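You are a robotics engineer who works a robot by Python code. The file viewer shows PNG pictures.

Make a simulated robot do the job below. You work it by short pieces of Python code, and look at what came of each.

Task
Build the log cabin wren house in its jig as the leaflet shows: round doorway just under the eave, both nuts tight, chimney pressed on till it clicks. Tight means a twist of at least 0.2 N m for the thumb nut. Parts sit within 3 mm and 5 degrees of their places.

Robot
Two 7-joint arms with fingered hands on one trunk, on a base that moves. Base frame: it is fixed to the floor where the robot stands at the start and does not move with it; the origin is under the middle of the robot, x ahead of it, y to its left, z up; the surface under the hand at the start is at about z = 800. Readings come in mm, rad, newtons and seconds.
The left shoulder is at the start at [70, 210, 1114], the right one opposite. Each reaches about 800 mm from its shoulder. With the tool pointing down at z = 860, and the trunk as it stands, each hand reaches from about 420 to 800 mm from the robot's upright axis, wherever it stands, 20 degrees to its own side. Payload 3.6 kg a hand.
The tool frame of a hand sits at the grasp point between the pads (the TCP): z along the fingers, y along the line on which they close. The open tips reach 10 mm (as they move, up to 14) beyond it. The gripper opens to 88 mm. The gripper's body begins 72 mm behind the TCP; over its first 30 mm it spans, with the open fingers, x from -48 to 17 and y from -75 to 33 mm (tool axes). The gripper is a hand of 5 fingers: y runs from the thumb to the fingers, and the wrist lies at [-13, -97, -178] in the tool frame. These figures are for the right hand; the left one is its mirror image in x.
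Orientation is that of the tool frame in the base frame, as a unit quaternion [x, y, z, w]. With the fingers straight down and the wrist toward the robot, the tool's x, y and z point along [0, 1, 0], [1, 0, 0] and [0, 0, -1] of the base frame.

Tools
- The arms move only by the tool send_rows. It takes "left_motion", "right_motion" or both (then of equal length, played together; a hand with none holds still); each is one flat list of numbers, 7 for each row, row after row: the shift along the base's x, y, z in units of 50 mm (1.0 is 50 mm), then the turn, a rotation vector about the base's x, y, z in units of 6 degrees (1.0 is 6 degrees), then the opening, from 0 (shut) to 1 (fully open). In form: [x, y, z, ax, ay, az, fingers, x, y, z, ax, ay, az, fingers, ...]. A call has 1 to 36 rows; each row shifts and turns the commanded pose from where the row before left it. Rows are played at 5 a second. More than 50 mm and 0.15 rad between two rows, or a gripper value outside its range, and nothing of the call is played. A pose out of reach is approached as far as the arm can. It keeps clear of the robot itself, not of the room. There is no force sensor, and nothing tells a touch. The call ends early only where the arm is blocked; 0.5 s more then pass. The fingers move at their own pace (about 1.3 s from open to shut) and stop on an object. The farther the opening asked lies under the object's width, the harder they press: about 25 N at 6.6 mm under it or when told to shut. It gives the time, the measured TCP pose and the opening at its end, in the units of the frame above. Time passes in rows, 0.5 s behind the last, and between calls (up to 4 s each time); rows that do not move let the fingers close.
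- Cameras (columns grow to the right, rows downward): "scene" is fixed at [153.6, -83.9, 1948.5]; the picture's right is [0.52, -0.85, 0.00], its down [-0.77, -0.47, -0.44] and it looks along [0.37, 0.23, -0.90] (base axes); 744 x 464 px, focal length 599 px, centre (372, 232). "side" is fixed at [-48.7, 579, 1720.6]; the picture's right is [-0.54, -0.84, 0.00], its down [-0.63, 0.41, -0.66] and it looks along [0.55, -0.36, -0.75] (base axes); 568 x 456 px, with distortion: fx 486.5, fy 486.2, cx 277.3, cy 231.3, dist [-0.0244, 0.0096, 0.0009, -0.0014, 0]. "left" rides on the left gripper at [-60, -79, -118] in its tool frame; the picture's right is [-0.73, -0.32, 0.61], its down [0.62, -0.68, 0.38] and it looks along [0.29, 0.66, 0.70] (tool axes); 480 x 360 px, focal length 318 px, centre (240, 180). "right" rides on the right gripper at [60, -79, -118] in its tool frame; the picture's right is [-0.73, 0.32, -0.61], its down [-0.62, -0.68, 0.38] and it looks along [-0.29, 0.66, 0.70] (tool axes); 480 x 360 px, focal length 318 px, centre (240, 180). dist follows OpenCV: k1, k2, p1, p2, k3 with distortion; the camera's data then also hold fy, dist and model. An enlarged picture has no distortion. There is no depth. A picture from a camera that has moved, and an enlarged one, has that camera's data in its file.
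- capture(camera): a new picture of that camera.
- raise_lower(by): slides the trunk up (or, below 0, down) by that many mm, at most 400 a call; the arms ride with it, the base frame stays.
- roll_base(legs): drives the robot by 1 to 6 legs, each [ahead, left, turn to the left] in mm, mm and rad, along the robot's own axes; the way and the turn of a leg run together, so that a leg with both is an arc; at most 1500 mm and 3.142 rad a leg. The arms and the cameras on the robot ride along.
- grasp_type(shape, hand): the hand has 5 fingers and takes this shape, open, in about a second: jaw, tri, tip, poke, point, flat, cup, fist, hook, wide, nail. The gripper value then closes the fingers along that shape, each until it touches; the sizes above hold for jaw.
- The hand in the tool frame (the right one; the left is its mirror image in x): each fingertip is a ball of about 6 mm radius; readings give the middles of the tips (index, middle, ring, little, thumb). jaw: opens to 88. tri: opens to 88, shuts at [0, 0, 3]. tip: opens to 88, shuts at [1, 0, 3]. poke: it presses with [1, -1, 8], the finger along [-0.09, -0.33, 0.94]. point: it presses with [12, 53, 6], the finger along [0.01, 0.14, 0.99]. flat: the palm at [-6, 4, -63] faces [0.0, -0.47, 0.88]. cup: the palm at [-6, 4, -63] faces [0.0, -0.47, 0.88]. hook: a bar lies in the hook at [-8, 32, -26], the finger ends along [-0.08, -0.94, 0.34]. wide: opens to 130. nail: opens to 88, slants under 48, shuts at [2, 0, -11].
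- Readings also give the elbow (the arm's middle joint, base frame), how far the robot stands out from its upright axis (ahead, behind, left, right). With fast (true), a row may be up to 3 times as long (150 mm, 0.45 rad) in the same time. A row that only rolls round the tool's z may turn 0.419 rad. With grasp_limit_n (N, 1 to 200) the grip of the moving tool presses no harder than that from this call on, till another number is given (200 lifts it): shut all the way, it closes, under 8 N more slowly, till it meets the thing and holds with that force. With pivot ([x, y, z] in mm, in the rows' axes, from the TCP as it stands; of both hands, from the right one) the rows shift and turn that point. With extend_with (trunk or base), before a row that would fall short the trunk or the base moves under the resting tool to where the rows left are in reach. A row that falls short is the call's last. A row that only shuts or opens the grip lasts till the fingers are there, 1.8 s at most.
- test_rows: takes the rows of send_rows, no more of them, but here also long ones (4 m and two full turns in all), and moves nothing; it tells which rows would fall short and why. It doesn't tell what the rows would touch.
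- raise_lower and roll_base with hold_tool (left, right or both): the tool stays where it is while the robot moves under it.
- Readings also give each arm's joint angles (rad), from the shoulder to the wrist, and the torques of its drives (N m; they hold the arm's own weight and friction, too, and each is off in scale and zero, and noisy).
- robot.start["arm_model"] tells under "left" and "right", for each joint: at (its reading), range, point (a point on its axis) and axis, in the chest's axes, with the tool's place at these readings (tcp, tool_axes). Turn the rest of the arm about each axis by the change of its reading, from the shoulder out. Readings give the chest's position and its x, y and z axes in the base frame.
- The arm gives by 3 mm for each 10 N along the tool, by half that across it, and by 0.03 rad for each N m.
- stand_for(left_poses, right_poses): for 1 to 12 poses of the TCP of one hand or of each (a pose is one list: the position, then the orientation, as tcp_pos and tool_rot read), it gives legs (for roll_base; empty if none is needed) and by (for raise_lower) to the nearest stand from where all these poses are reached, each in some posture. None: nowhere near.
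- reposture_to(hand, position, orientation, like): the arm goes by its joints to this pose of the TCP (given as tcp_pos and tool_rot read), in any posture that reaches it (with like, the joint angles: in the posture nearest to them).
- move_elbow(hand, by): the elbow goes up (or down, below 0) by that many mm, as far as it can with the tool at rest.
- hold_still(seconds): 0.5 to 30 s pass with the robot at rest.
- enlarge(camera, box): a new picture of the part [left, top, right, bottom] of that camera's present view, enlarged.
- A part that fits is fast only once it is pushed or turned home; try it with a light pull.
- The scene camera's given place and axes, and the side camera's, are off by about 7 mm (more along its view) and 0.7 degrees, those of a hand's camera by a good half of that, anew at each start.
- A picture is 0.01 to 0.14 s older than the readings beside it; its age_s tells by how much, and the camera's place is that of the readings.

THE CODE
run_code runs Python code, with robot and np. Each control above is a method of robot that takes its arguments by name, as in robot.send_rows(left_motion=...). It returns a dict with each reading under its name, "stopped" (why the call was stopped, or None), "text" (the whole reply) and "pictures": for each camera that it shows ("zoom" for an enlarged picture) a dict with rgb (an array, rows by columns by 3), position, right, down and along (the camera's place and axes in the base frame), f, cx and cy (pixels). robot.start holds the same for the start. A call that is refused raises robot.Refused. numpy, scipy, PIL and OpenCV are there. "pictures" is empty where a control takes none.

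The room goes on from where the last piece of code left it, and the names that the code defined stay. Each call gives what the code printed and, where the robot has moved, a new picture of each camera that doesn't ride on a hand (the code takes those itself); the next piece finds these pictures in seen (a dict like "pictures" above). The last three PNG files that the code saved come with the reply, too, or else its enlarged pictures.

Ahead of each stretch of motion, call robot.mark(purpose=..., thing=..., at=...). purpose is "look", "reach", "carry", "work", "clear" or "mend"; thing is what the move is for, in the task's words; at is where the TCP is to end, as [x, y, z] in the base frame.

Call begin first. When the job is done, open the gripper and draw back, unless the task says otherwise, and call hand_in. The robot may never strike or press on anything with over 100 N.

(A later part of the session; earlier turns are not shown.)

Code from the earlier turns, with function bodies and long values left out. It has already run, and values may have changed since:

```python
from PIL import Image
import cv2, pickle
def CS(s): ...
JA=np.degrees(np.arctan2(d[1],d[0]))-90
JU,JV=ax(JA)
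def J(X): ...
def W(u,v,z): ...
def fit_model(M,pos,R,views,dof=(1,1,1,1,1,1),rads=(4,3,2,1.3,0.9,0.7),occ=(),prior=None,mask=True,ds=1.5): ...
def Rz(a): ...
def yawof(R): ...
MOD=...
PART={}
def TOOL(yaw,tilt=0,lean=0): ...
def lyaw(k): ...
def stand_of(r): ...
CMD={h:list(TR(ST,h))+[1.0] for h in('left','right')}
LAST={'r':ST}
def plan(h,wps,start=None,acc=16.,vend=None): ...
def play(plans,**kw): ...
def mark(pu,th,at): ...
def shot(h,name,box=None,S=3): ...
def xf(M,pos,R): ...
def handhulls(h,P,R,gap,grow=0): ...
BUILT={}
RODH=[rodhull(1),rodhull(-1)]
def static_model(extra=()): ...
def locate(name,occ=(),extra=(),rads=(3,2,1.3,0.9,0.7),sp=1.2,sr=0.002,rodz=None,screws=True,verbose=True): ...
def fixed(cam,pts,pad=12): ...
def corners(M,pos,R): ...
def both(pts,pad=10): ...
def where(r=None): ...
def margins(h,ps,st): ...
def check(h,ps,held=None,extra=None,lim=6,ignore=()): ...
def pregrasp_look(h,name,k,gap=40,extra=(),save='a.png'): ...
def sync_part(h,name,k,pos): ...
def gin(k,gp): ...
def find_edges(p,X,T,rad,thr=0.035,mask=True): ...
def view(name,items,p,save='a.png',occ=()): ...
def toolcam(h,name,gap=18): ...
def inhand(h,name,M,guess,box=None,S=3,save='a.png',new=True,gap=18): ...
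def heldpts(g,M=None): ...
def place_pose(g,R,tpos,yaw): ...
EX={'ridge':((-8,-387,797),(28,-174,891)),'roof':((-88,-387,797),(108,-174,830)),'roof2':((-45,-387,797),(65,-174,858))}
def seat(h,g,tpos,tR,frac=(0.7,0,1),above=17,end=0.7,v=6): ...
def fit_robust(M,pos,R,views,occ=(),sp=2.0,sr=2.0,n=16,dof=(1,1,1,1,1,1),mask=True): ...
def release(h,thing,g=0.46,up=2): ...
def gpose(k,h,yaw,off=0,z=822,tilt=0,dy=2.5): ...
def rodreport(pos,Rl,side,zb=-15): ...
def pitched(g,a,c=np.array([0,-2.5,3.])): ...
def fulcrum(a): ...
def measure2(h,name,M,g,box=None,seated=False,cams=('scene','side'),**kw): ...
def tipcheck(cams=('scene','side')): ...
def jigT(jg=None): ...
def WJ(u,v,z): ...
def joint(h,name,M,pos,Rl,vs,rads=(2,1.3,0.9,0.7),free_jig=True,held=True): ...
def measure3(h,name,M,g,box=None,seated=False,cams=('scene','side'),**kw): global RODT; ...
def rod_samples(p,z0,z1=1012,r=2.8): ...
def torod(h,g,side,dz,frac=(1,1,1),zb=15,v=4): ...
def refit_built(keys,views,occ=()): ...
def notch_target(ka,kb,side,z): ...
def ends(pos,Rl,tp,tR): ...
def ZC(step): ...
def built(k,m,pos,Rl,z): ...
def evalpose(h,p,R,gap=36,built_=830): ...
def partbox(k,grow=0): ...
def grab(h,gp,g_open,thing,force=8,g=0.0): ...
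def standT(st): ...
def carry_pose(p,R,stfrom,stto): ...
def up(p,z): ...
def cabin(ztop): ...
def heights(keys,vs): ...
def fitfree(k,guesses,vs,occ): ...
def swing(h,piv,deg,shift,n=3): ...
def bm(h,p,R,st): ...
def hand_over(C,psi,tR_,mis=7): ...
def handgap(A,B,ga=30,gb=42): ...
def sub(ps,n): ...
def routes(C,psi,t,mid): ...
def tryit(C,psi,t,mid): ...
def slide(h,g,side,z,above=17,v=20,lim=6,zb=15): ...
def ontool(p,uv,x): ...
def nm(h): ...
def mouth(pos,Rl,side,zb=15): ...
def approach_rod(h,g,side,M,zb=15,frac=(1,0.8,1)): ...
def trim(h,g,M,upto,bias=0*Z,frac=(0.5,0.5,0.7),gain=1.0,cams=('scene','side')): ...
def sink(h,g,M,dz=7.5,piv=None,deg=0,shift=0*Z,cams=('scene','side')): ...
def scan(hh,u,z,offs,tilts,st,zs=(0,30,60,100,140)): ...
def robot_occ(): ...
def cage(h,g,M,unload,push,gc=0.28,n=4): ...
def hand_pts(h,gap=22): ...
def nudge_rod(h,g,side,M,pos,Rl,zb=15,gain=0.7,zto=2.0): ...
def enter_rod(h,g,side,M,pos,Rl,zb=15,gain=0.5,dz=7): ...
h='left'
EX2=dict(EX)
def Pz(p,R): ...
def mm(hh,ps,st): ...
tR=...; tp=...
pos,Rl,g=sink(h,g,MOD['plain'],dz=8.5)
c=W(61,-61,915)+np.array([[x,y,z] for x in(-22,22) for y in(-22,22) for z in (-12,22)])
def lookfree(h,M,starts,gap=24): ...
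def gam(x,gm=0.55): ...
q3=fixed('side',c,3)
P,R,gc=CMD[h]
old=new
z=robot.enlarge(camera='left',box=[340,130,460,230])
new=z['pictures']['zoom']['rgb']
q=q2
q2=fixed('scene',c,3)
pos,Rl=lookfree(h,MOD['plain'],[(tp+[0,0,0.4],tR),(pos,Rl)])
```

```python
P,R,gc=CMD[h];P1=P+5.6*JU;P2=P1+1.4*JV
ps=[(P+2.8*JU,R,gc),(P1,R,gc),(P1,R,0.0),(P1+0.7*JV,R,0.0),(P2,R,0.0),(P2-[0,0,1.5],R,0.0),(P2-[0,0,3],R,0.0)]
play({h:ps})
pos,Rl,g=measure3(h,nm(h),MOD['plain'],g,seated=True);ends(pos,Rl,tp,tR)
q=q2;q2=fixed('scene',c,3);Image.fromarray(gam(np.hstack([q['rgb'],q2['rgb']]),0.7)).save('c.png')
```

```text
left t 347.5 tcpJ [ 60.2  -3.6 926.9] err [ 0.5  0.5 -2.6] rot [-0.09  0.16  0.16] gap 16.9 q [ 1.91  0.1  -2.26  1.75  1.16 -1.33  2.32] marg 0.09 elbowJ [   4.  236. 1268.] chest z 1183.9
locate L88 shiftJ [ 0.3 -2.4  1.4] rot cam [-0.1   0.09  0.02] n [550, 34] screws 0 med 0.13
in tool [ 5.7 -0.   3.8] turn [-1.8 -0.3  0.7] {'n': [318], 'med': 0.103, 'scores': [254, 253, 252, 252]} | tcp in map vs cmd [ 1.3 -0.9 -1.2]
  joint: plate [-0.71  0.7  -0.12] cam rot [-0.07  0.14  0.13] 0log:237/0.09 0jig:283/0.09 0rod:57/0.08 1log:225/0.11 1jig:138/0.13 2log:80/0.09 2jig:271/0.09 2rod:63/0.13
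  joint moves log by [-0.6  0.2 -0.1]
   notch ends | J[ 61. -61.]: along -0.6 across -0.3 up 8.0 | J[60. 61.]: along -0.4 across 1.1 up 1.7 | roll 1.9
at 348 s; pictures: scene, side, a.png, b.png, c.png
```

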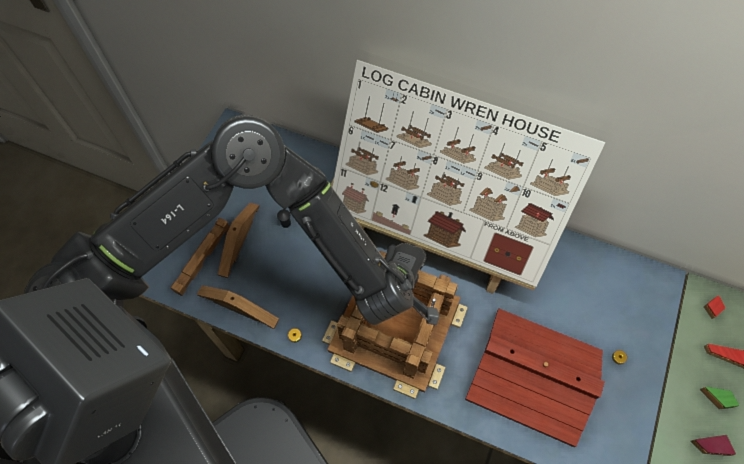

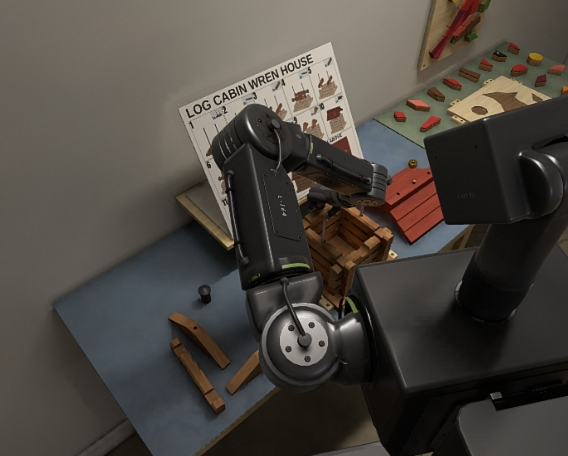

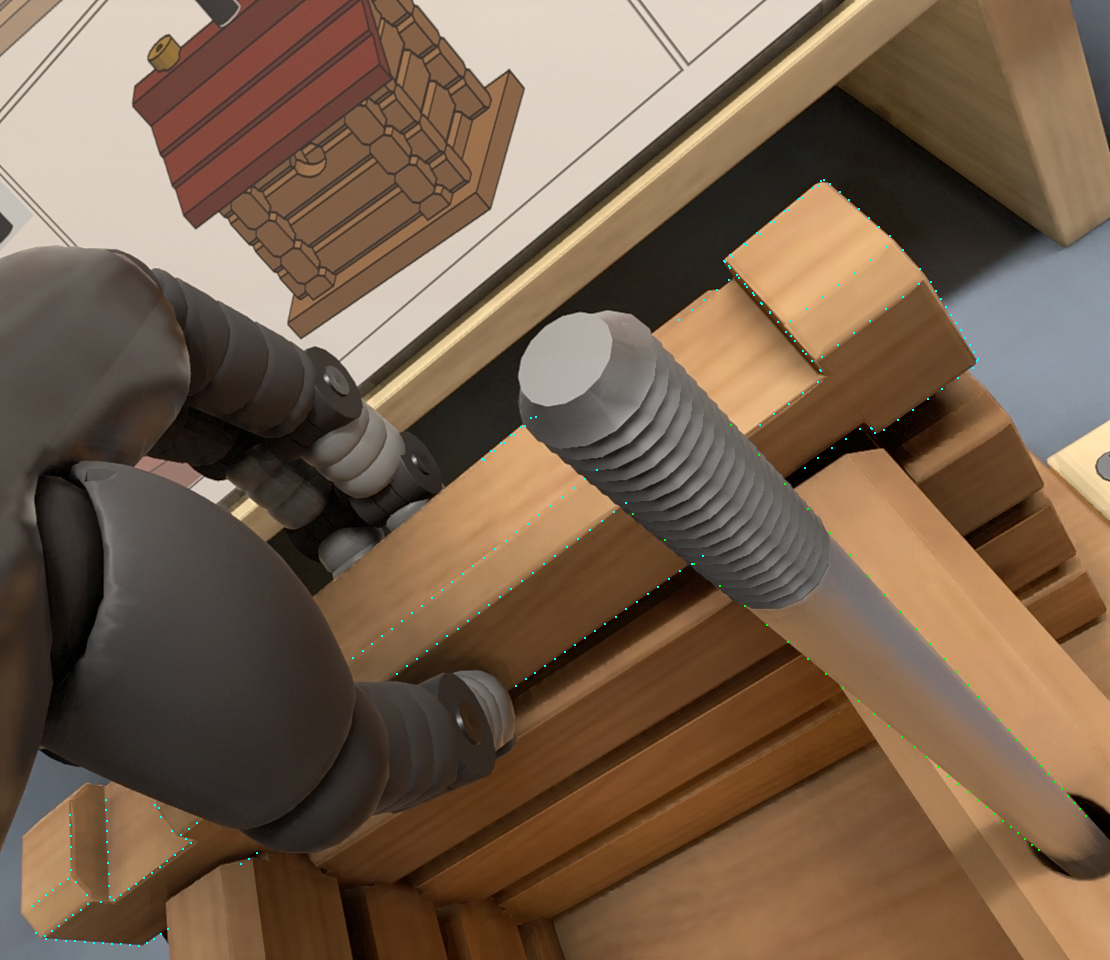

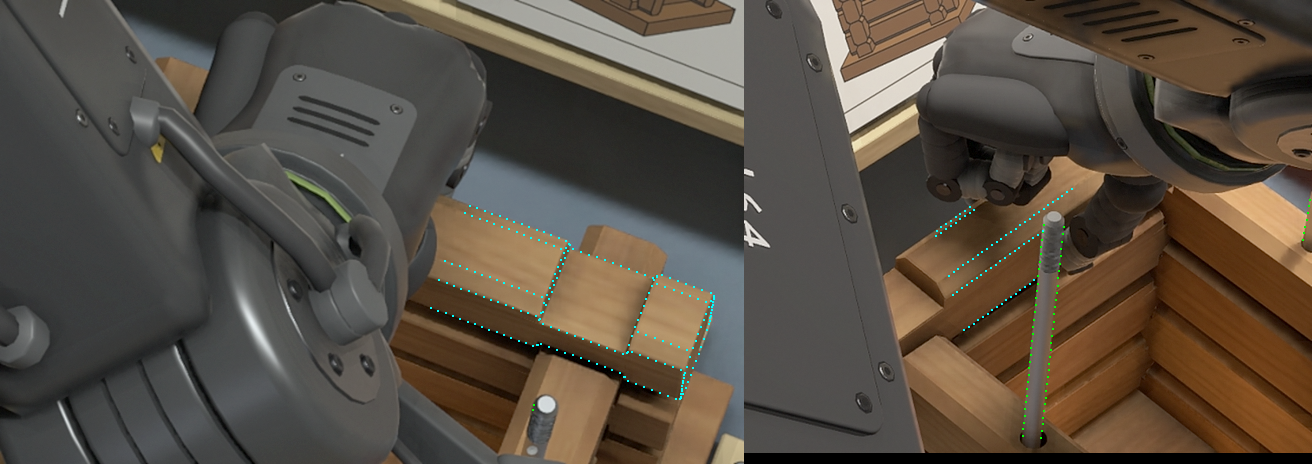

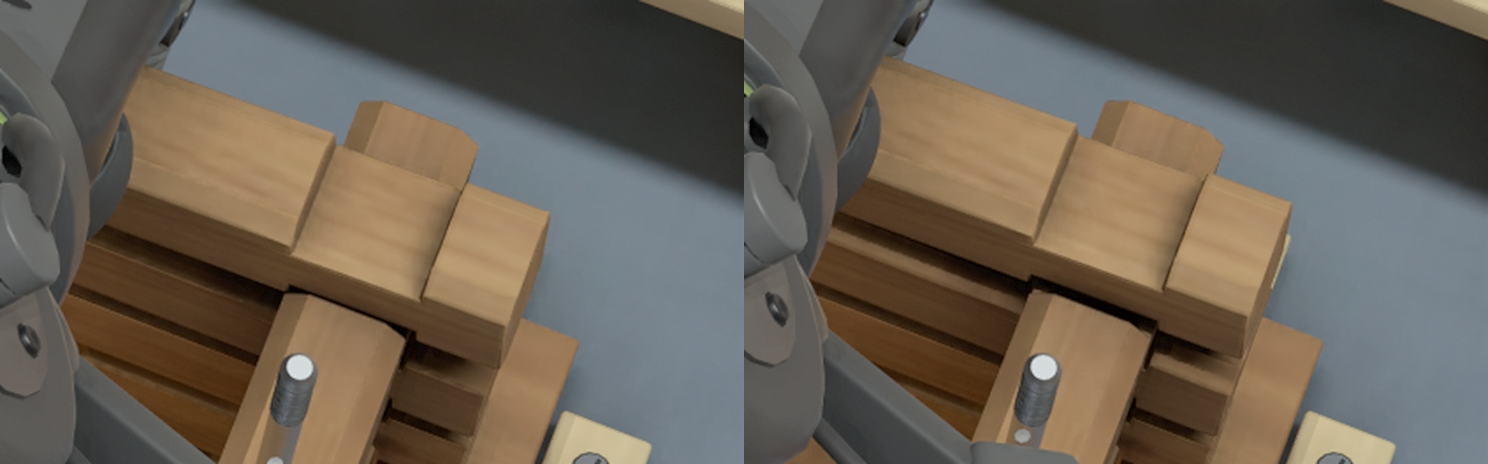

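```python
P,R,_=CMD[h];P1=P+[0,0,2.0];gc=0.28
play({h:[(P1,R,0.0),(P1,R,gc)]+[(P1-4.0*JU*i/5,R,gc) for i in range(1,6)]})
q=q2;q2=fixed('scene',c,3)
pos,Rl=lookfree(h,MOD['plain'],[(tp+[0,0,0.4],tR),(pos,Rl),(pos-1.5*JU,Rl)])
Image.fromarray(gam(np.hstack([q['rgb'],q2['rgb']]),0.7)).save('c.png')
```

```text
left t 349.8 tcpJ [ 58.4  -3.7 927.9] err [ 2.2  0.6 -2.6] rot [-0.09  0.16  0.16] gap 24.3 q [ 1.92  0.09 -2.26  1.76  1.16 -1.32  2.34] marg 0.09 elbowJ [   7.  233. 1276.] chest z 1186.6
locate L89 shiftJ [ 3.7  1.1 -3.8] rot cam [ 0.11  0.12 -0.01] n [485, 36] screws 0 med 0.18
{'n': [182, 307, 191], 'med': 0.098}
   notch ends | J[ 61. -61.]: along 0.0 across -2.0 up 1.8 | J[60. 61.]: along 0.1 across 1.1 up -1.0 | roll 1.2
at 350 s; pictures: scene, side, a.png, c.png
```

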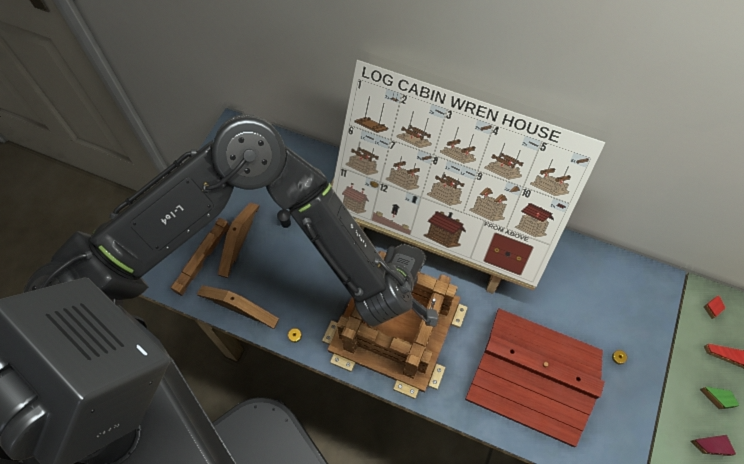

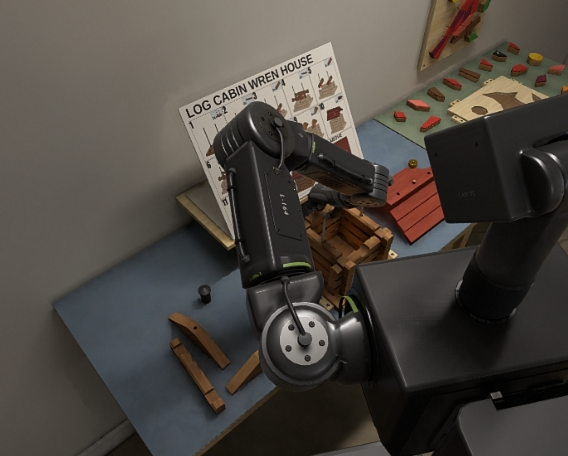

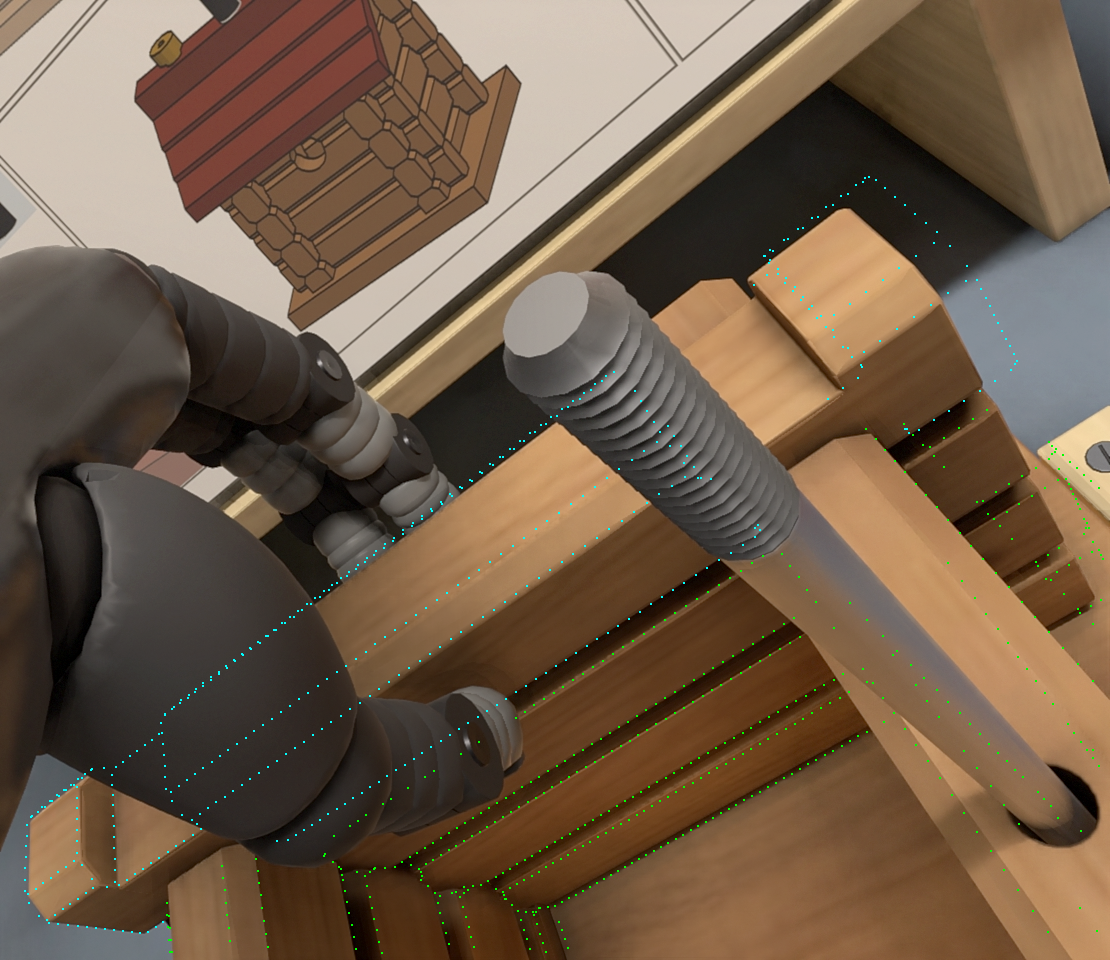

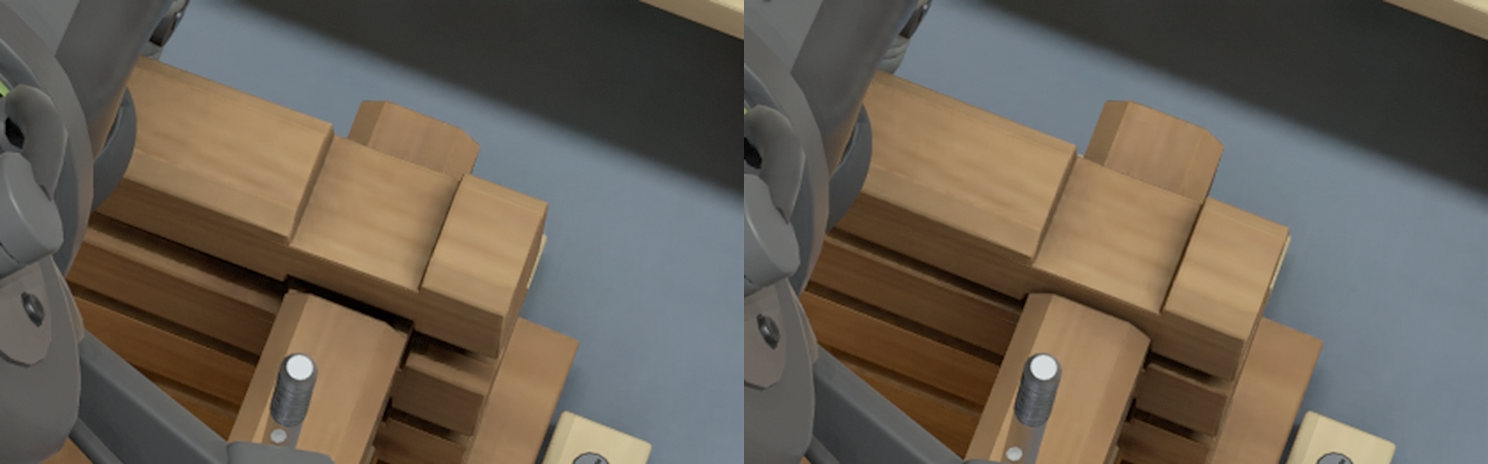

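```python
BUILT['A']=(MOD['plain'],jigT()[0].T@(tp-0.6*JU-jigT()[1])*[1,1,0]+[0,0,ZC(8)],Rz(yawof(jigT()[0].T@tR)))
def hull_clear(h,p,R,gap,keys):
    o={}
    for k in keys:
        S_=xf(MOD[PART[k]['m']],PART[k]['pos'],PART[k]['R'])
        o[k]=min((round(float((( p+X@R.T)@e[:,:3].T+e[:,3]).max(1).min()),1),nm_) for nm_,X in hand_pts(h,gap).items() for e in S_['H'])
    return o
st=stand_of(LAST['r'])
for off in (-8,0,8):
    for tilt in (0,3):
        gp=gpose('G',h,-90+lyaw('G'),off=off,z=821,tilt=tilt)
        print(off,tilt,hull_clear(h,*gp,42,['G1','G2']),margins(h,[(gp[0]+[0,0,40],gp[1],0),(gp[0],gp[1],0),(gp[0]+[0,0,80]+30*JU,gp[1],0)],st))
gp=gpose('G',h,-90+lyaw('G'),off=0,z=821,tilt=2);pre=gp[0]+[0,0,40]
P,R,_=CMD[h];P=P+3.5*JU
for wp in ([(95,170,1040,-35),(90,390,970,-80)],[(95,200,1030,-45),(100,400,950,-85)]):
    ps=[(P,R,0.46)]+plan(h,[dict(p=up(P,1025)+6*JU,b=40,v=35)]+[dict(p=W(*w[:3]),R=TOOL(w[3],5),b=80) for w in wp]+[dict(p=pre+[0,0,30]+12*JU,R=gp[1],g=0.48,b=25),dict(p=pre,v=20)],start=[P,R,0.46])
    check(h,ps+plan(h,[dict(p=gp[0])],start=list(ps[-1])),extra=EX,lim=10);print(margins(h,ps[::3],st))
```

```text
-8 0 {'G1': (8.1, 'fing'), 'G2': (27.9, 'fing')} 0.14/162/j1 0.21/80/j1 0.18/170/j7
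-8 3 {'G1': (8.5, 'fing'), 'G2': (28.0, 'fing')} 0.14/80/j1 0.21/80/j1 0.16/170/j7
0 0 {'G1': (6.7, 'fing'), 'G2': (35.8, 'fing')} 0.17/162/j1 0.23/80/j6 0.20/170/j7
0 3 {'G1': (6.9, 'fing'), 'G2': (35.9, 'fing')} 0.16/80/j1 0.23/80/j1 0.18/170/j7
8 0 {'G1': (5.3, 'fing'), 'G2': (43.8, 'fing')} 0.20/162/j1 0.23/80/j6 0.20/170/j3
8 3 {'G1': (5.5, 'fing'), 'G2': (43.9, 'fing')} 0.18/162/j1 0.23/80/j6 0.20/170/j7
25 rows; every row is in reach ; near {'rodL': (19, 'palm'), 'rodR': (34, 'flange')} margin 0.15
0.19/140/j3 0.19/140/j6 0.22/125/j6 0.18/88/j4 0.26/72/j4 0.18/80/j1 0.14/80/j1
25 rows; every row is in reach ; near {'rodL': (19, 'palm'), 'rodR': (34, 'flange')} margin 0.15
0.19/140/j3 0.19/140/j6 0.23/125/j6 0.19/88/j4 0.30/72/j4 0.25/80/j6 0.14/80/j1
at 350 s; pictures: scene, side
```

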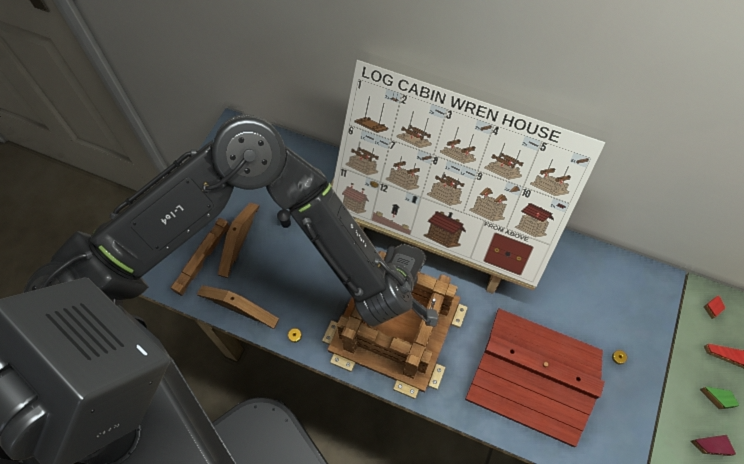

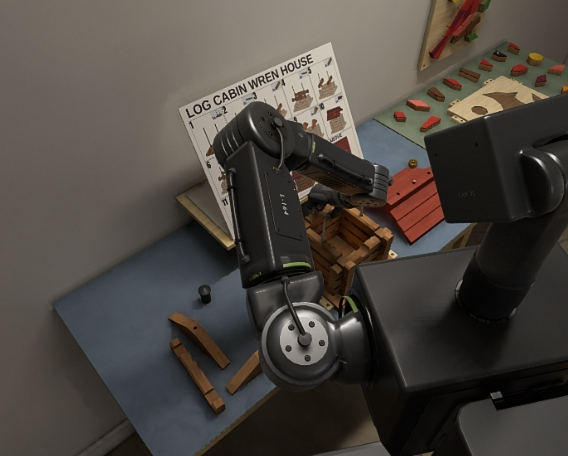

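```python
gp=gpose('G',h,-90+lyaw('G'),off=-4,z=821,tilt=2,dy=1.0);pre=gp[0]+[0,0,38];print(hull_clear(h,*gp,38,['G1','G2']))
wp=[(95,200,1030,-45),(100,400,950,-85)]
ps=[(P,R,0.46)]+plan(h,[dict(p=up(P,1025)+6*JU,b=40,v=35)]+[dict(p=W(*w[:3]),R=TOOL(w[3],5),b=80) for w in wp]+[dict(p=pre+[0,0,28]+12*JU+6*JV,R=gp[1],g=0.44,b=25),dict(p=pre,v=20)],start=[P,R,0.46])
if check(h,ps+plan(h,[dict(p=gp[0])],start=list(ps[-1])),extra=EX,lim=10):
    mark('clear','plain log A',up(P,1025));play({h:ps[:1]+ps[:1]})
    mark('reach','upper door log G',pre);play({h:ps[1:]})
    n_=nm(h);posG,RG=pregrasp_look(h,n_,'G',gap=38)
    heights(['A','C','E'],cabin(935))
```

```text
{'G1': (10.8, 'fing'), 'G2': (32.1, 'fing')}
25 rows; every row is in reach ; near {'rodL': (19, 'palm'), 'rodR': (34, 'flange')} margin 0.15
left t 350.6 tcpJ [ 59.6  -4.  927.6] err [-0.1  0.3 -2.9] rot [-0.09  0.16  0.16] gap 39.9 q [ 1.91  0.09 -2.27  1.75  1.16 -1.32  2.33] marg 0.10 elbowJ [   7.  234. 1274.] chest z 1186.6
left t 355.8 tcpJ [-25.1 424.7 854.7] err [ 1.8  0.9 -4.3] rot [-0.07 -0.03  0.23] gap 39.9 q [ 1.95  2.2  -2.33  2.18  1.79 -1.04 -1.25] marg 0.24 elbowJ [-248.  676. 1104.] chest z 1183.9
G seen off map by [ 4.2 -3.  -0.2] yaw 0.05 {'n': [420], 'med': 0.064} cam in tool [ -56.3  -78.3 -115.9]
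   A free fit [ 60.5   0.1 919.9] turn [ 0.07 -1.19 -0.68] {'n': [684, 654], 'med': 0.184}
   C free fit [ -1.1 -61.6 905. ] turn [0.2  0.02 0.09] {'n': [633, 577], 'med': 0.129}
   E free fit [ -0.8  60.6 904.9] turn [ 0.15 -0.06  0.23] {'n': [606, 581], 'med': 0.122}
at 356 s; pictures: scene, side, a.png
```

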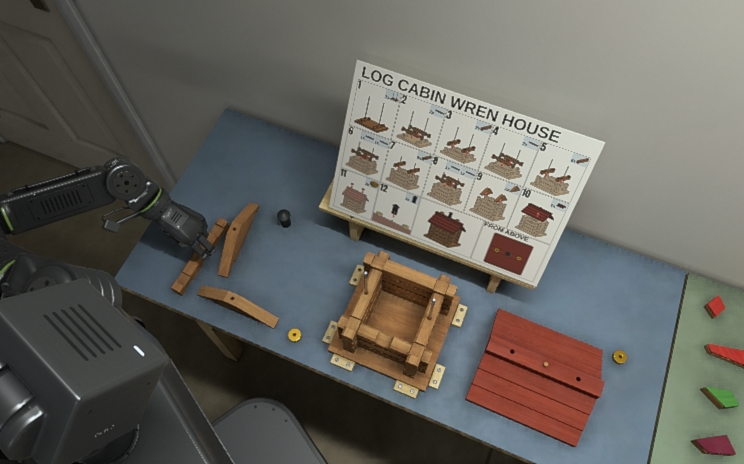

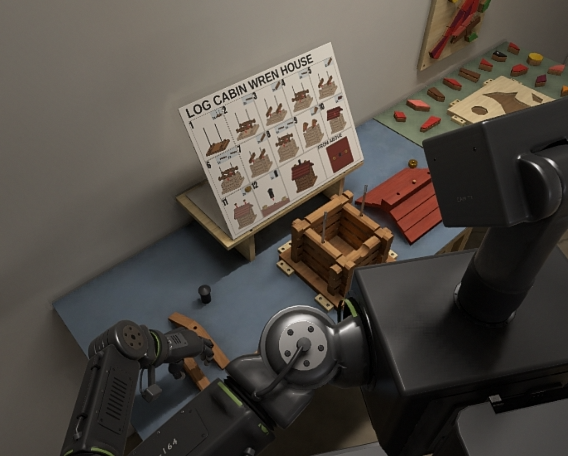

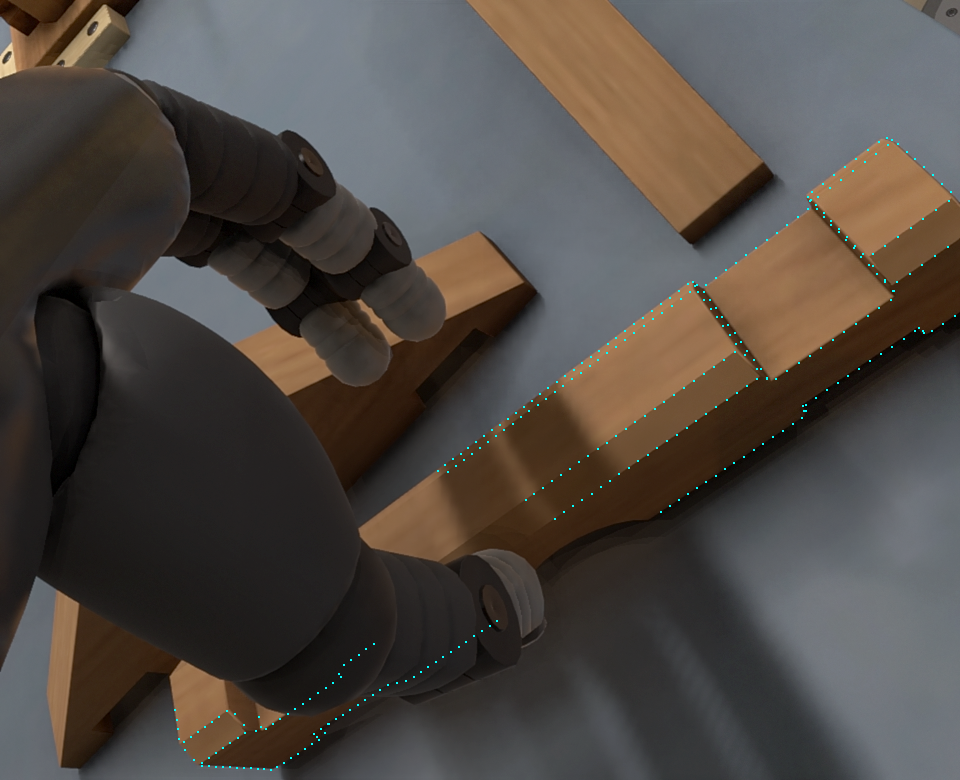

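```python
sync_part(h,n_,'G',posG)
ps=plan(h,[dict(p=gp[0]+[0,0,22],b=8,v=14),dict(p=gp[0],v=14)],acc=10)
if check(h,ps,extra=EX):
    r=grab(h,gp,0.44,'upper door log G')
    g=inhand(h,nm(h),MOD['dup'],gin('G',gp))
```

```text
tcp in map vs cmd [-1.4  5.1 -3.1]
4 rows; every row is in reach ; near {} margin 0.33
left t 358.5 tcpJ [-24.9 418.1 822.3] err [ 2.  -5.7  1.3] rot [-0.07 -0.03  0.23] gap 16.8 q [ 2.    2.16 -2.47  2.12  1.76 -0.95 -1.28] marg 0.09 elbowJ [-233.  670. 1098.] chest z 1182.3
[[-7.1, 13.9, 2.7], [6.5, 14.0, 4.2], [20.4, -5.7, -49.0], [30.4, -6.8, -54.4], [0.5, -15.5, 3.2]]
in tool [4.3 0.  9.9] turn vs guess (tool axes) [ 0.4  0.  -1. ] {'n': [439], 'med': 0.063, 'scores': [352, 348, 348, 348]}
at 359 s; pictures: scene, side, a.png
```

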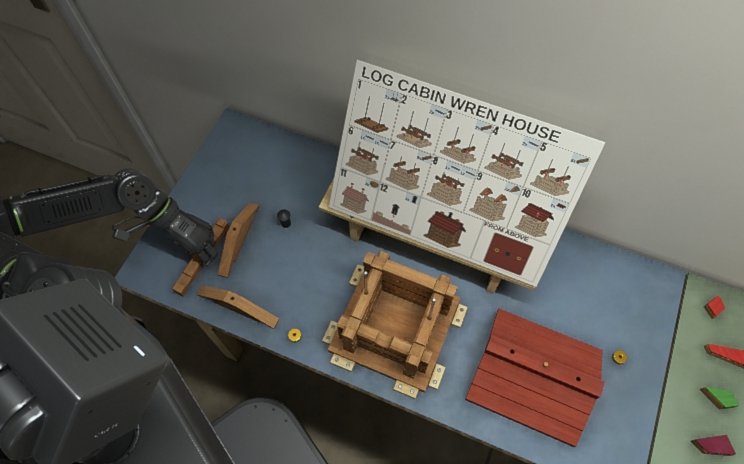

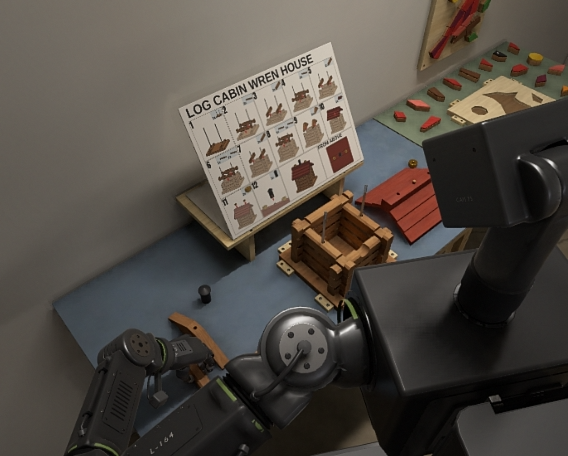

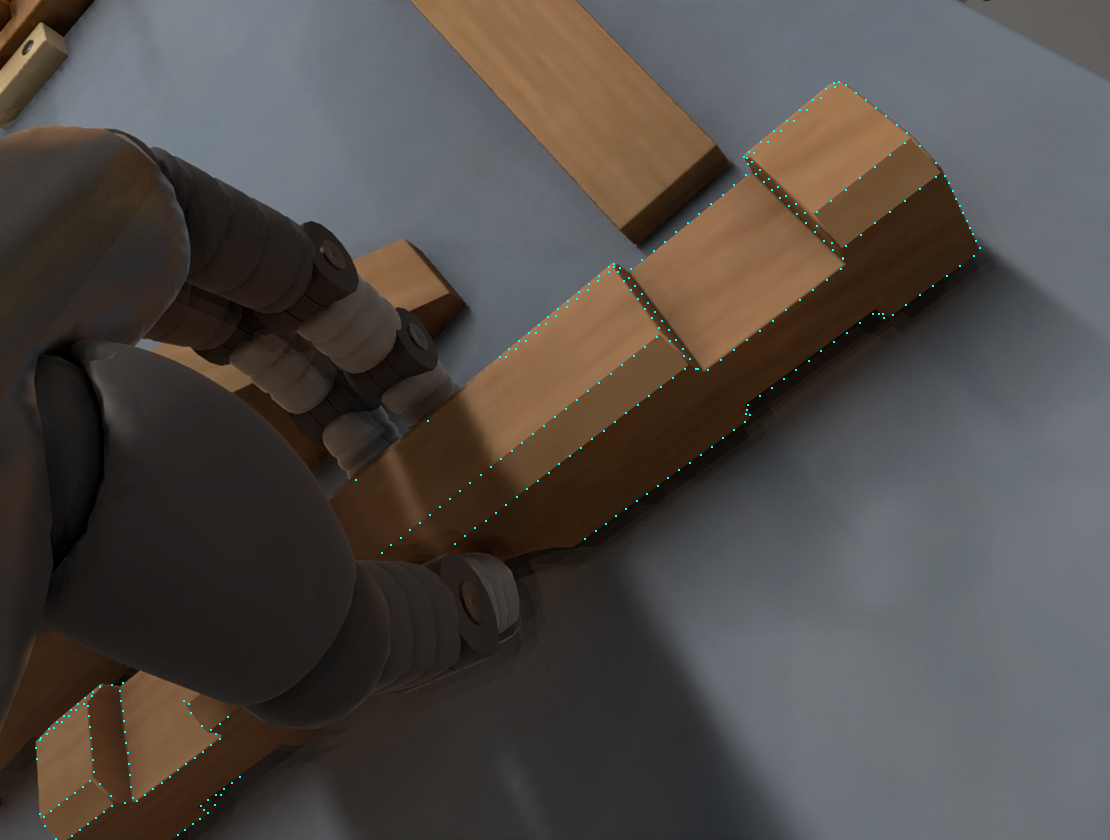

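```python
refit_built(['C','E','A'],cabin(935))
tp,tR=notch_target('C','E',-JU,ZC(8));print(J(tp))
P,R,_=CMD[h];st=stand_of(LAST['r'])
p,R2=place_pose(g,TOOL(0,2),tp+[0,0,21],90+(yawof(tR)-JA-90+90)%180-90)
print(J(p))
EX3=dict(EX2);EX3['cabin']=((-88,-88,797),(88,88,920));EX3['G1']=partbox('G1');EX3['G2']=partbox('G2')
routes={}
for name,wp,zt in (('low',[(50,340,930,-70),(-45,170,975,-25)],975),('low2',[(70,350,930,-75),(-20,190,985,-35),(-62,90,985,-5)],985),('high',[(80,370,950,-80),(50,180,1065,-45)],1060),('mid',[(80,360,950,-75),(20,190,1050,-35)],1045)):
    ps=plan(h,[dict(p=P+[0,0,62]+10*JU+4*JV,b=25,v=22)]+[dict(p=W(*w[:3]),R=TOOL(w[3],2),b=70) for w in wp]+[dict(p=up(p,zt)-3*JU,R=R2,b=30),dict(p=p,v=20)])
    print(name);check(h,ps,held=heldpts(g),extra=EX3,lim=10);print(margins(h,ps[::2],st));routes[name]=ps
```

```text
C lies at [ -0.8 -61.9 904.4] yaw 0.29 {'n': [633, 576], 'med': 0.244}
   E lies at [ -0.6  60.3 904.4] yaw 0.23 {'n': [595, 579], 'med': 0.219}
   A lies at [ 60.5  -0.2 919.4] yaw -0.13 {'n': [674, 653], 'med': 0.255}
[-62.501  -0.223 919.4  ]
[-62.979  -4.487 950.272]
low
19 rows; left hand would fall short: row 9, 10, 11, 12, 13, 14, 15, 16 (row 9: joint 4 at its end (1 is at the shoulder); short by 10.0 mm and 0.035 rad; another posture of the arm reaches the last pose; with extend_with the robot looks for a place from which the rows are in reach) ; near {'rodL': (18, 'fing'), 'rodR': (38, 'palm'), 'cabin': (5, 'log'), 'G1': (0, 'fing'), 'G2': (19, 'log')} margin -112.73
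0.20/80/j1 0.14/80/j1 0.16/72/j6 0.16/65/j4 -0.03/58/j4 -0.18/65/j4 -0.11/110/j4 0.20/140/j4 0.25/148/j6 0.21/148/j2
low2
20 rows; left hand would fall short: row 9, 10, 11, 12, 13, 14, 15 (row 9: joint 4 at its end (1 is at the shoulder); short by 4.0 mm and 0.017 rad; another posture of the arm reaches the last pose; with extend_with the robot looks for a place from which the rows are in reach) ; near {'rodL': (24, 'fing'), 'rodR': (38, 'palm'), 'cabin': (5, 'log'), 'G1': (0, 'fing'), 'G2': (19, 'log')} margin -88.27
0.20/80/j1 0.14/80/j1 0.18/80/j1 0.22/72/j4 -0.01/58/j4 -0.14/72/j4 -0.08/118/j4 0.13/140/j4 0.25/148/j6 0.22/148/j2
high
23 rows; every row is in reach ; near {'rodL': (36, 'palm'), 'rodR': (38, 'palm'), 'cabin': (5, 'log'), 'G1': (0, 'fing'), 'G2': (22, 'log'), 'rodL_log': (22, 'log')} margin 0.05
0.20/80/j1 0.14/80/j1 0.18/170/j3 0.31/80/j1 0.16/72/j4 0.09/88/j4 0.12/110/j4 0.29/148/j4 0.30/155/j6 0.23/155/j2 0.24/148/j6 0.21/148/j2
mid
22 rows; left hand would fall short: row 11, 12, 13, 14 (row 11: joint 4 at its end (1 is at the shoulder); short by 30.0 mm and 0.105 rad; another posture of the arm reaches the last pose; with extend_with the robot looks for a place from which the rows are in reach) ; near {'rodL': (30, 'fing'), 'rodR': (38, 'palm'), 'cabin': (5, 'log'), 'G1': (0, 'fing'), 'G2': (22, 'log'), 'rodL_log': (17, 'log')} margin -18.62
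0.20/80/j1 0.14/80/j1 0.17/170/j7 0.28/80/j4 0.08/65/j4 -0.03/80/j4 0.03/118/j4 0.28/148/j4 0.27/155/j2 0.23/148/j6 0.22/148/j2
at 359 s; pictures: scene, side, 2174_zoom.png, 2175_zoom.png
```

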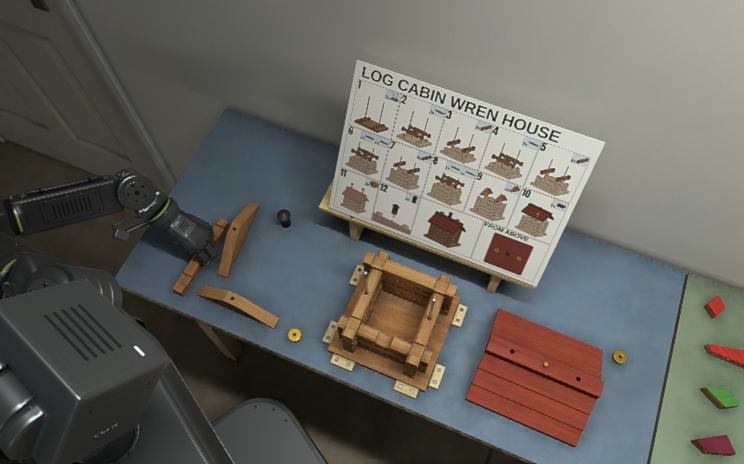

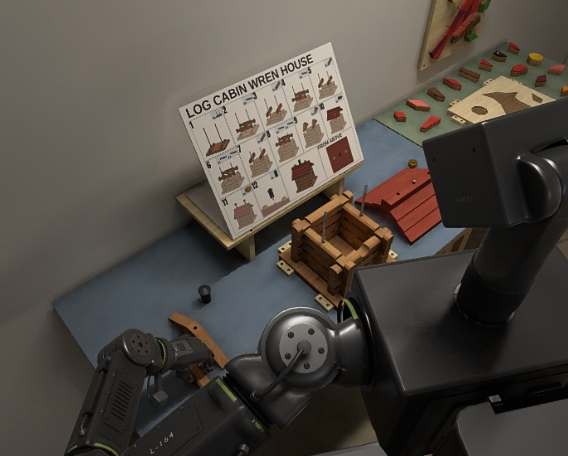

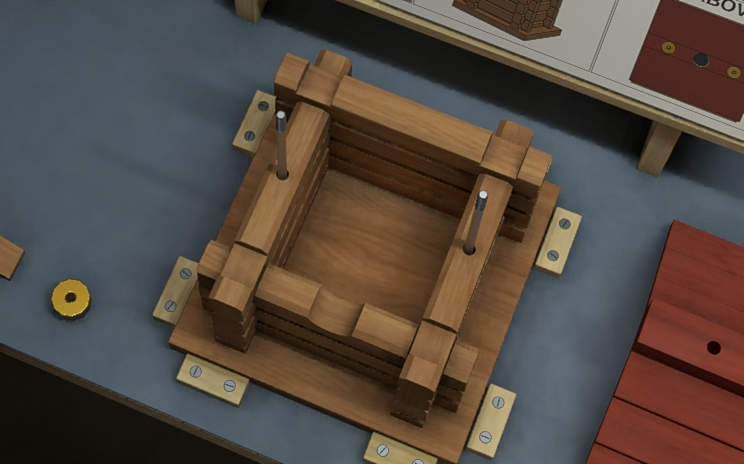

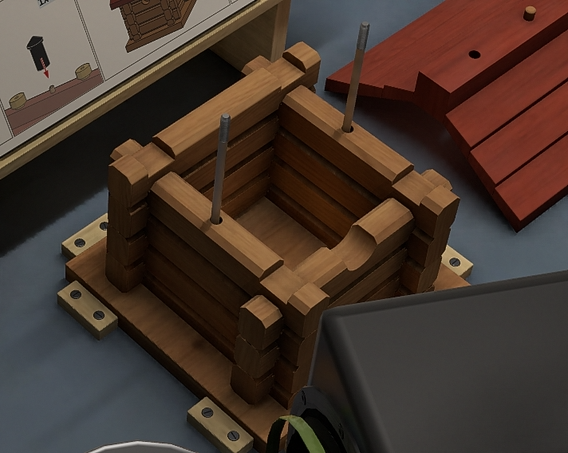

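```python
wp=[(100,370,955,-80),(70,170,1068,-45)]
ps=plan(h,[dict(p=P+[0,0,62]+8*JU+5*JV,b=25,v=22)]+[dict(p=W(*w[:3]),R=TOOL(w[3],2),b=70) for w in wp]+[dict(p=up(p,1062)-3*JU,R=R2,b=30),dict(p=p,v=22)])
print([hull_clear(h,p_,R_,18,['G1'])['G1'][0] for p_,R_,_ in ps[:7]])
EX3.pop('G1')
ok=check(h,ps,held=heldpts(g),extra=EX3,lim=10,ignore=('cabin',))
if ok:
    mark('carry','upper door log G',p);play({h:ps})
    n_=nm(h);pos,Rl,g=measure3(h,n_,MOD['dup'],g,seated=True)
    refit_built(['C','E'],[CS(n_)]+cabin(920),occ=xf(MOD['plain'],pos,Rl)['H'])
    tp,tR=notch_target('C','E',-JU,ZC(8));ends(pos,Rl,tp,tR)
```

```text
[19.1, 24.8, 31.5, 41.1, 43.3, 54.8, 73.9]
23 rows; every row is in reach ; near {'rodL': (36, 'palm'), 'rodR': (38, 'palm'), 'cabin': (5, 'log'), 'G2': (22, 'log'), 'rodL_log': (24, 'log'), 'rodR_log': (35, 'log')} margin 0.07
left t 364.3 tcpJ [-60.4  -8.7 950. ] err [ 2.6 -4.2 -0.3] rot [-0.26  0.24 -0.14] gap 17.3 q [ 2.01 -0.05 -2.14  1.95  1.33 -1.4   2.5 ] marg 0.02 elbowJ [ -28.  195. 1299.] chest z 1186.3
locate L92 shiftJ [ 0.8 -2.2  0.2] rot cam [-0.02 -0.02  0.02] n [1593, 44] screws 2 med 0.15
in tool [ 3.7 -0.9 10.1] turn [-1.2 -0.3 -0.6] {'n': [434], 'med': 0.068, 'scores': [359, 358, 358, 358]} | tcp in map vs cmd [ 1.9 -6.   0.4]
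  joint: plate [-0.7   0.72 -0.12] cam rot [ 0.06 -0.    0.1 ] 0log:316/0.07 0jig:781/0.09 0rod:44/0.11 1log:242/0.07 1jig:322/0.10 1rod:50/0.13 2log:231/0.10 2jig:340/0.09
  joint moves log by [-0.9  0.8  0.2]
   C lies at [ -0.8 -61.8 904.4] yaw 0.36 {'n': [364, 541, 292], 'med': 0.147}
   E lies at [ -0.6  60.5 904.4] yaw 0.37 {'n': [61, 289, 230], 'med': 0.204}
   notch ends | J[-63. -61.]: along 5.7 across 0.6 up 21.7 | J[-62.  61.]: along 5.7 across -0.4 up 21.1 | roll 0.7
at 364 s; pictures: scene, side, a.png, b.png
```

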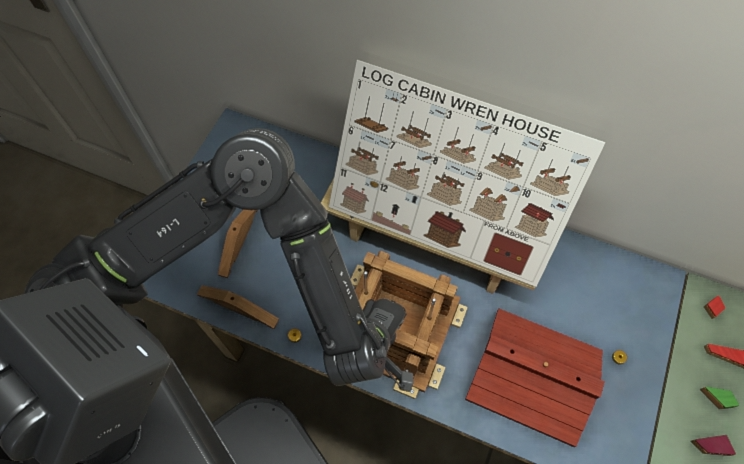

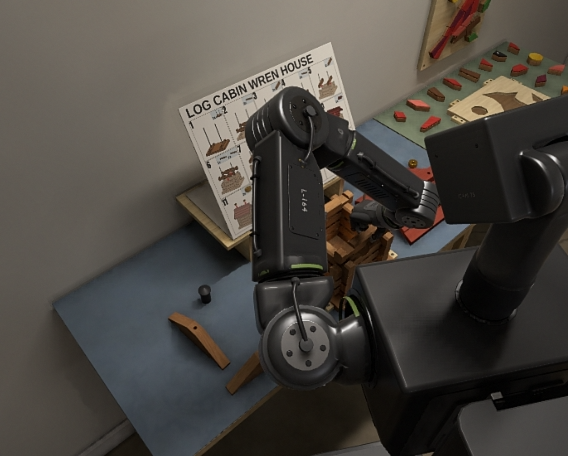

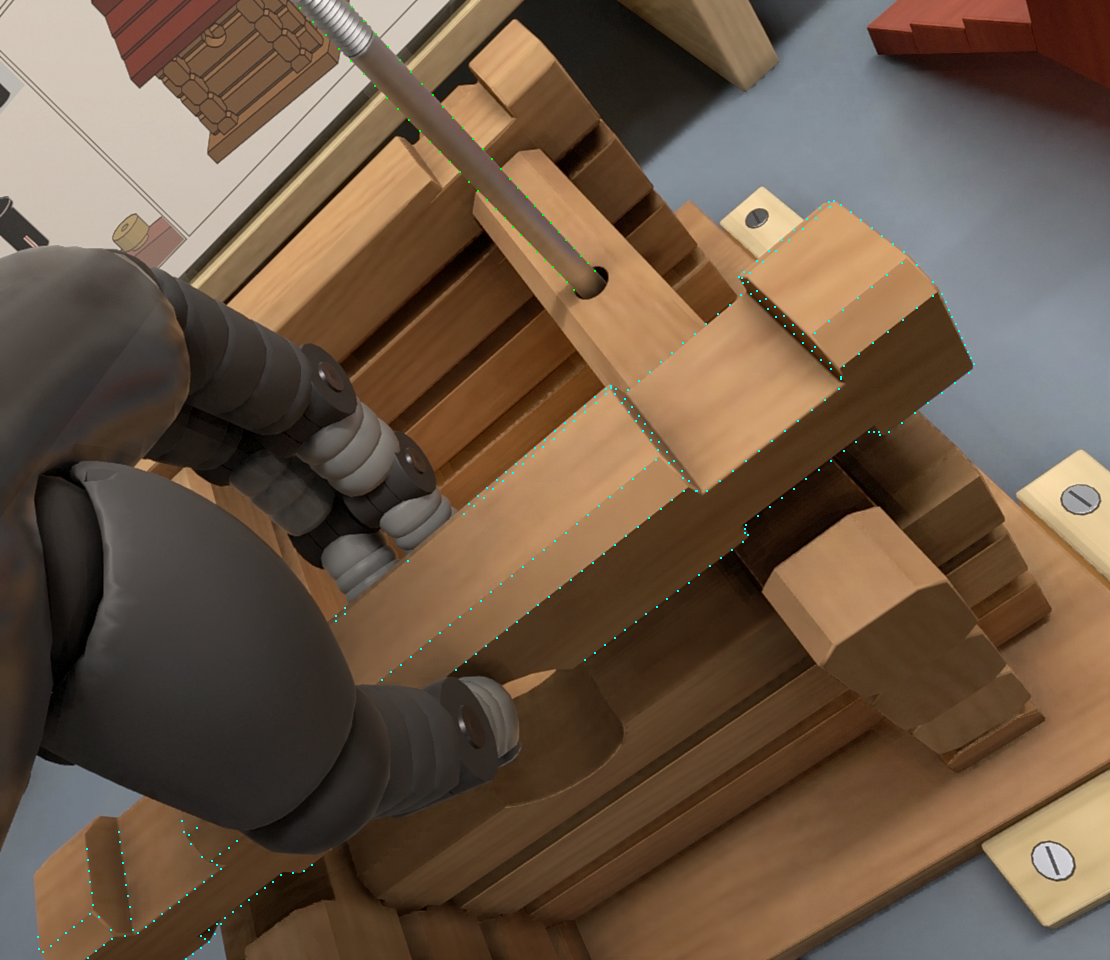

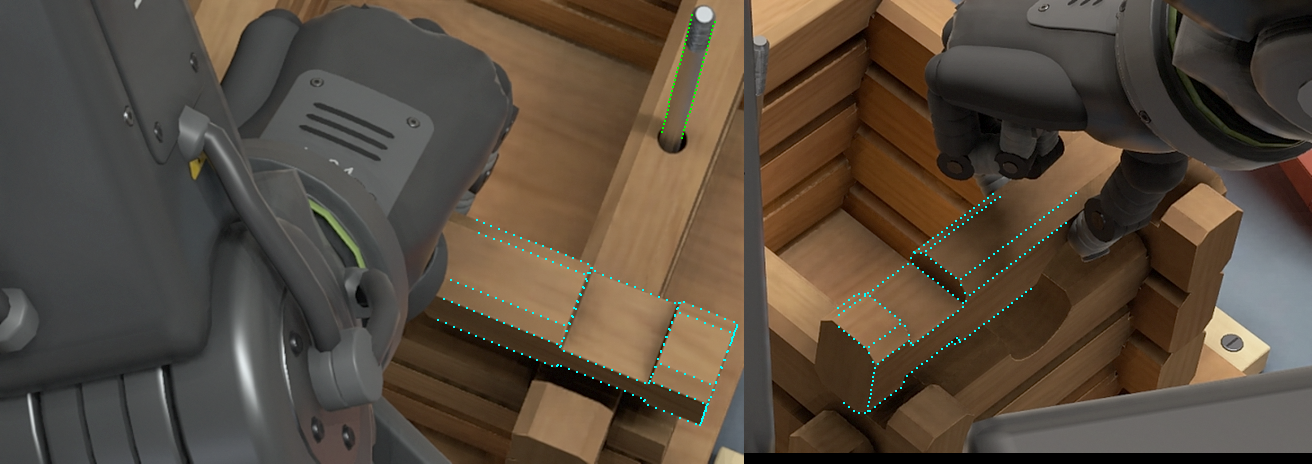

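```python
pos,Rl,g=trim(h,g,MOD['dup'],13.5,frac=(0.5,0.6,0.8),gain=0.92)
```

```text
[ 0.1  5.2 -7.9]
left t 365.5 tcpJ [-60.5  -2.7 942.7] err [ 1.5  1.7 -0.2] rot [ 0.35 -0.16  0.11] gap 17.3 q [ 1.99 -0.04 -2.14  1.97  1.32 -1.41  2.51] marg 0.00 elbowJ [ -26.  202. 1294.] chest z 1183.7
locate L93 shiftJ [ 0.3 -1.4  1.6] rot cam [-0.1   0.05 -0.  ] n [1677, 34] screws 1 med 0.15
in tool [ 5.2 -0.6  9.2] turn [-0.4  0.4 -0.4] {'n': [433], 'med': 0.071, 'scores': [361, 361, 360, 360]} | tcp in map vs cmd [ 0.4 -0.7  0.8]
  joint: plate [-0.72  0.7  -0.12] cam rot [-0.01  0.07  0.08] 0log:318/0.07 0jig:800/0.09 0rod:34/0.09 1log:238/0.07 1jig:346/0.10 1rod:49/0.11 2log:225/0.08 2jig:330/0.09
  joint moves log by [-0.9  0.8  0.2]
   notch ends | J[-63. -61.]: along -1.3 across -0.0 up 14.9 | J[-62.  61.]: along -1.3 across -1.0 up 15.3 | roll 0.5
at 365 s; pictures: scene, side, a.png, b.png
```

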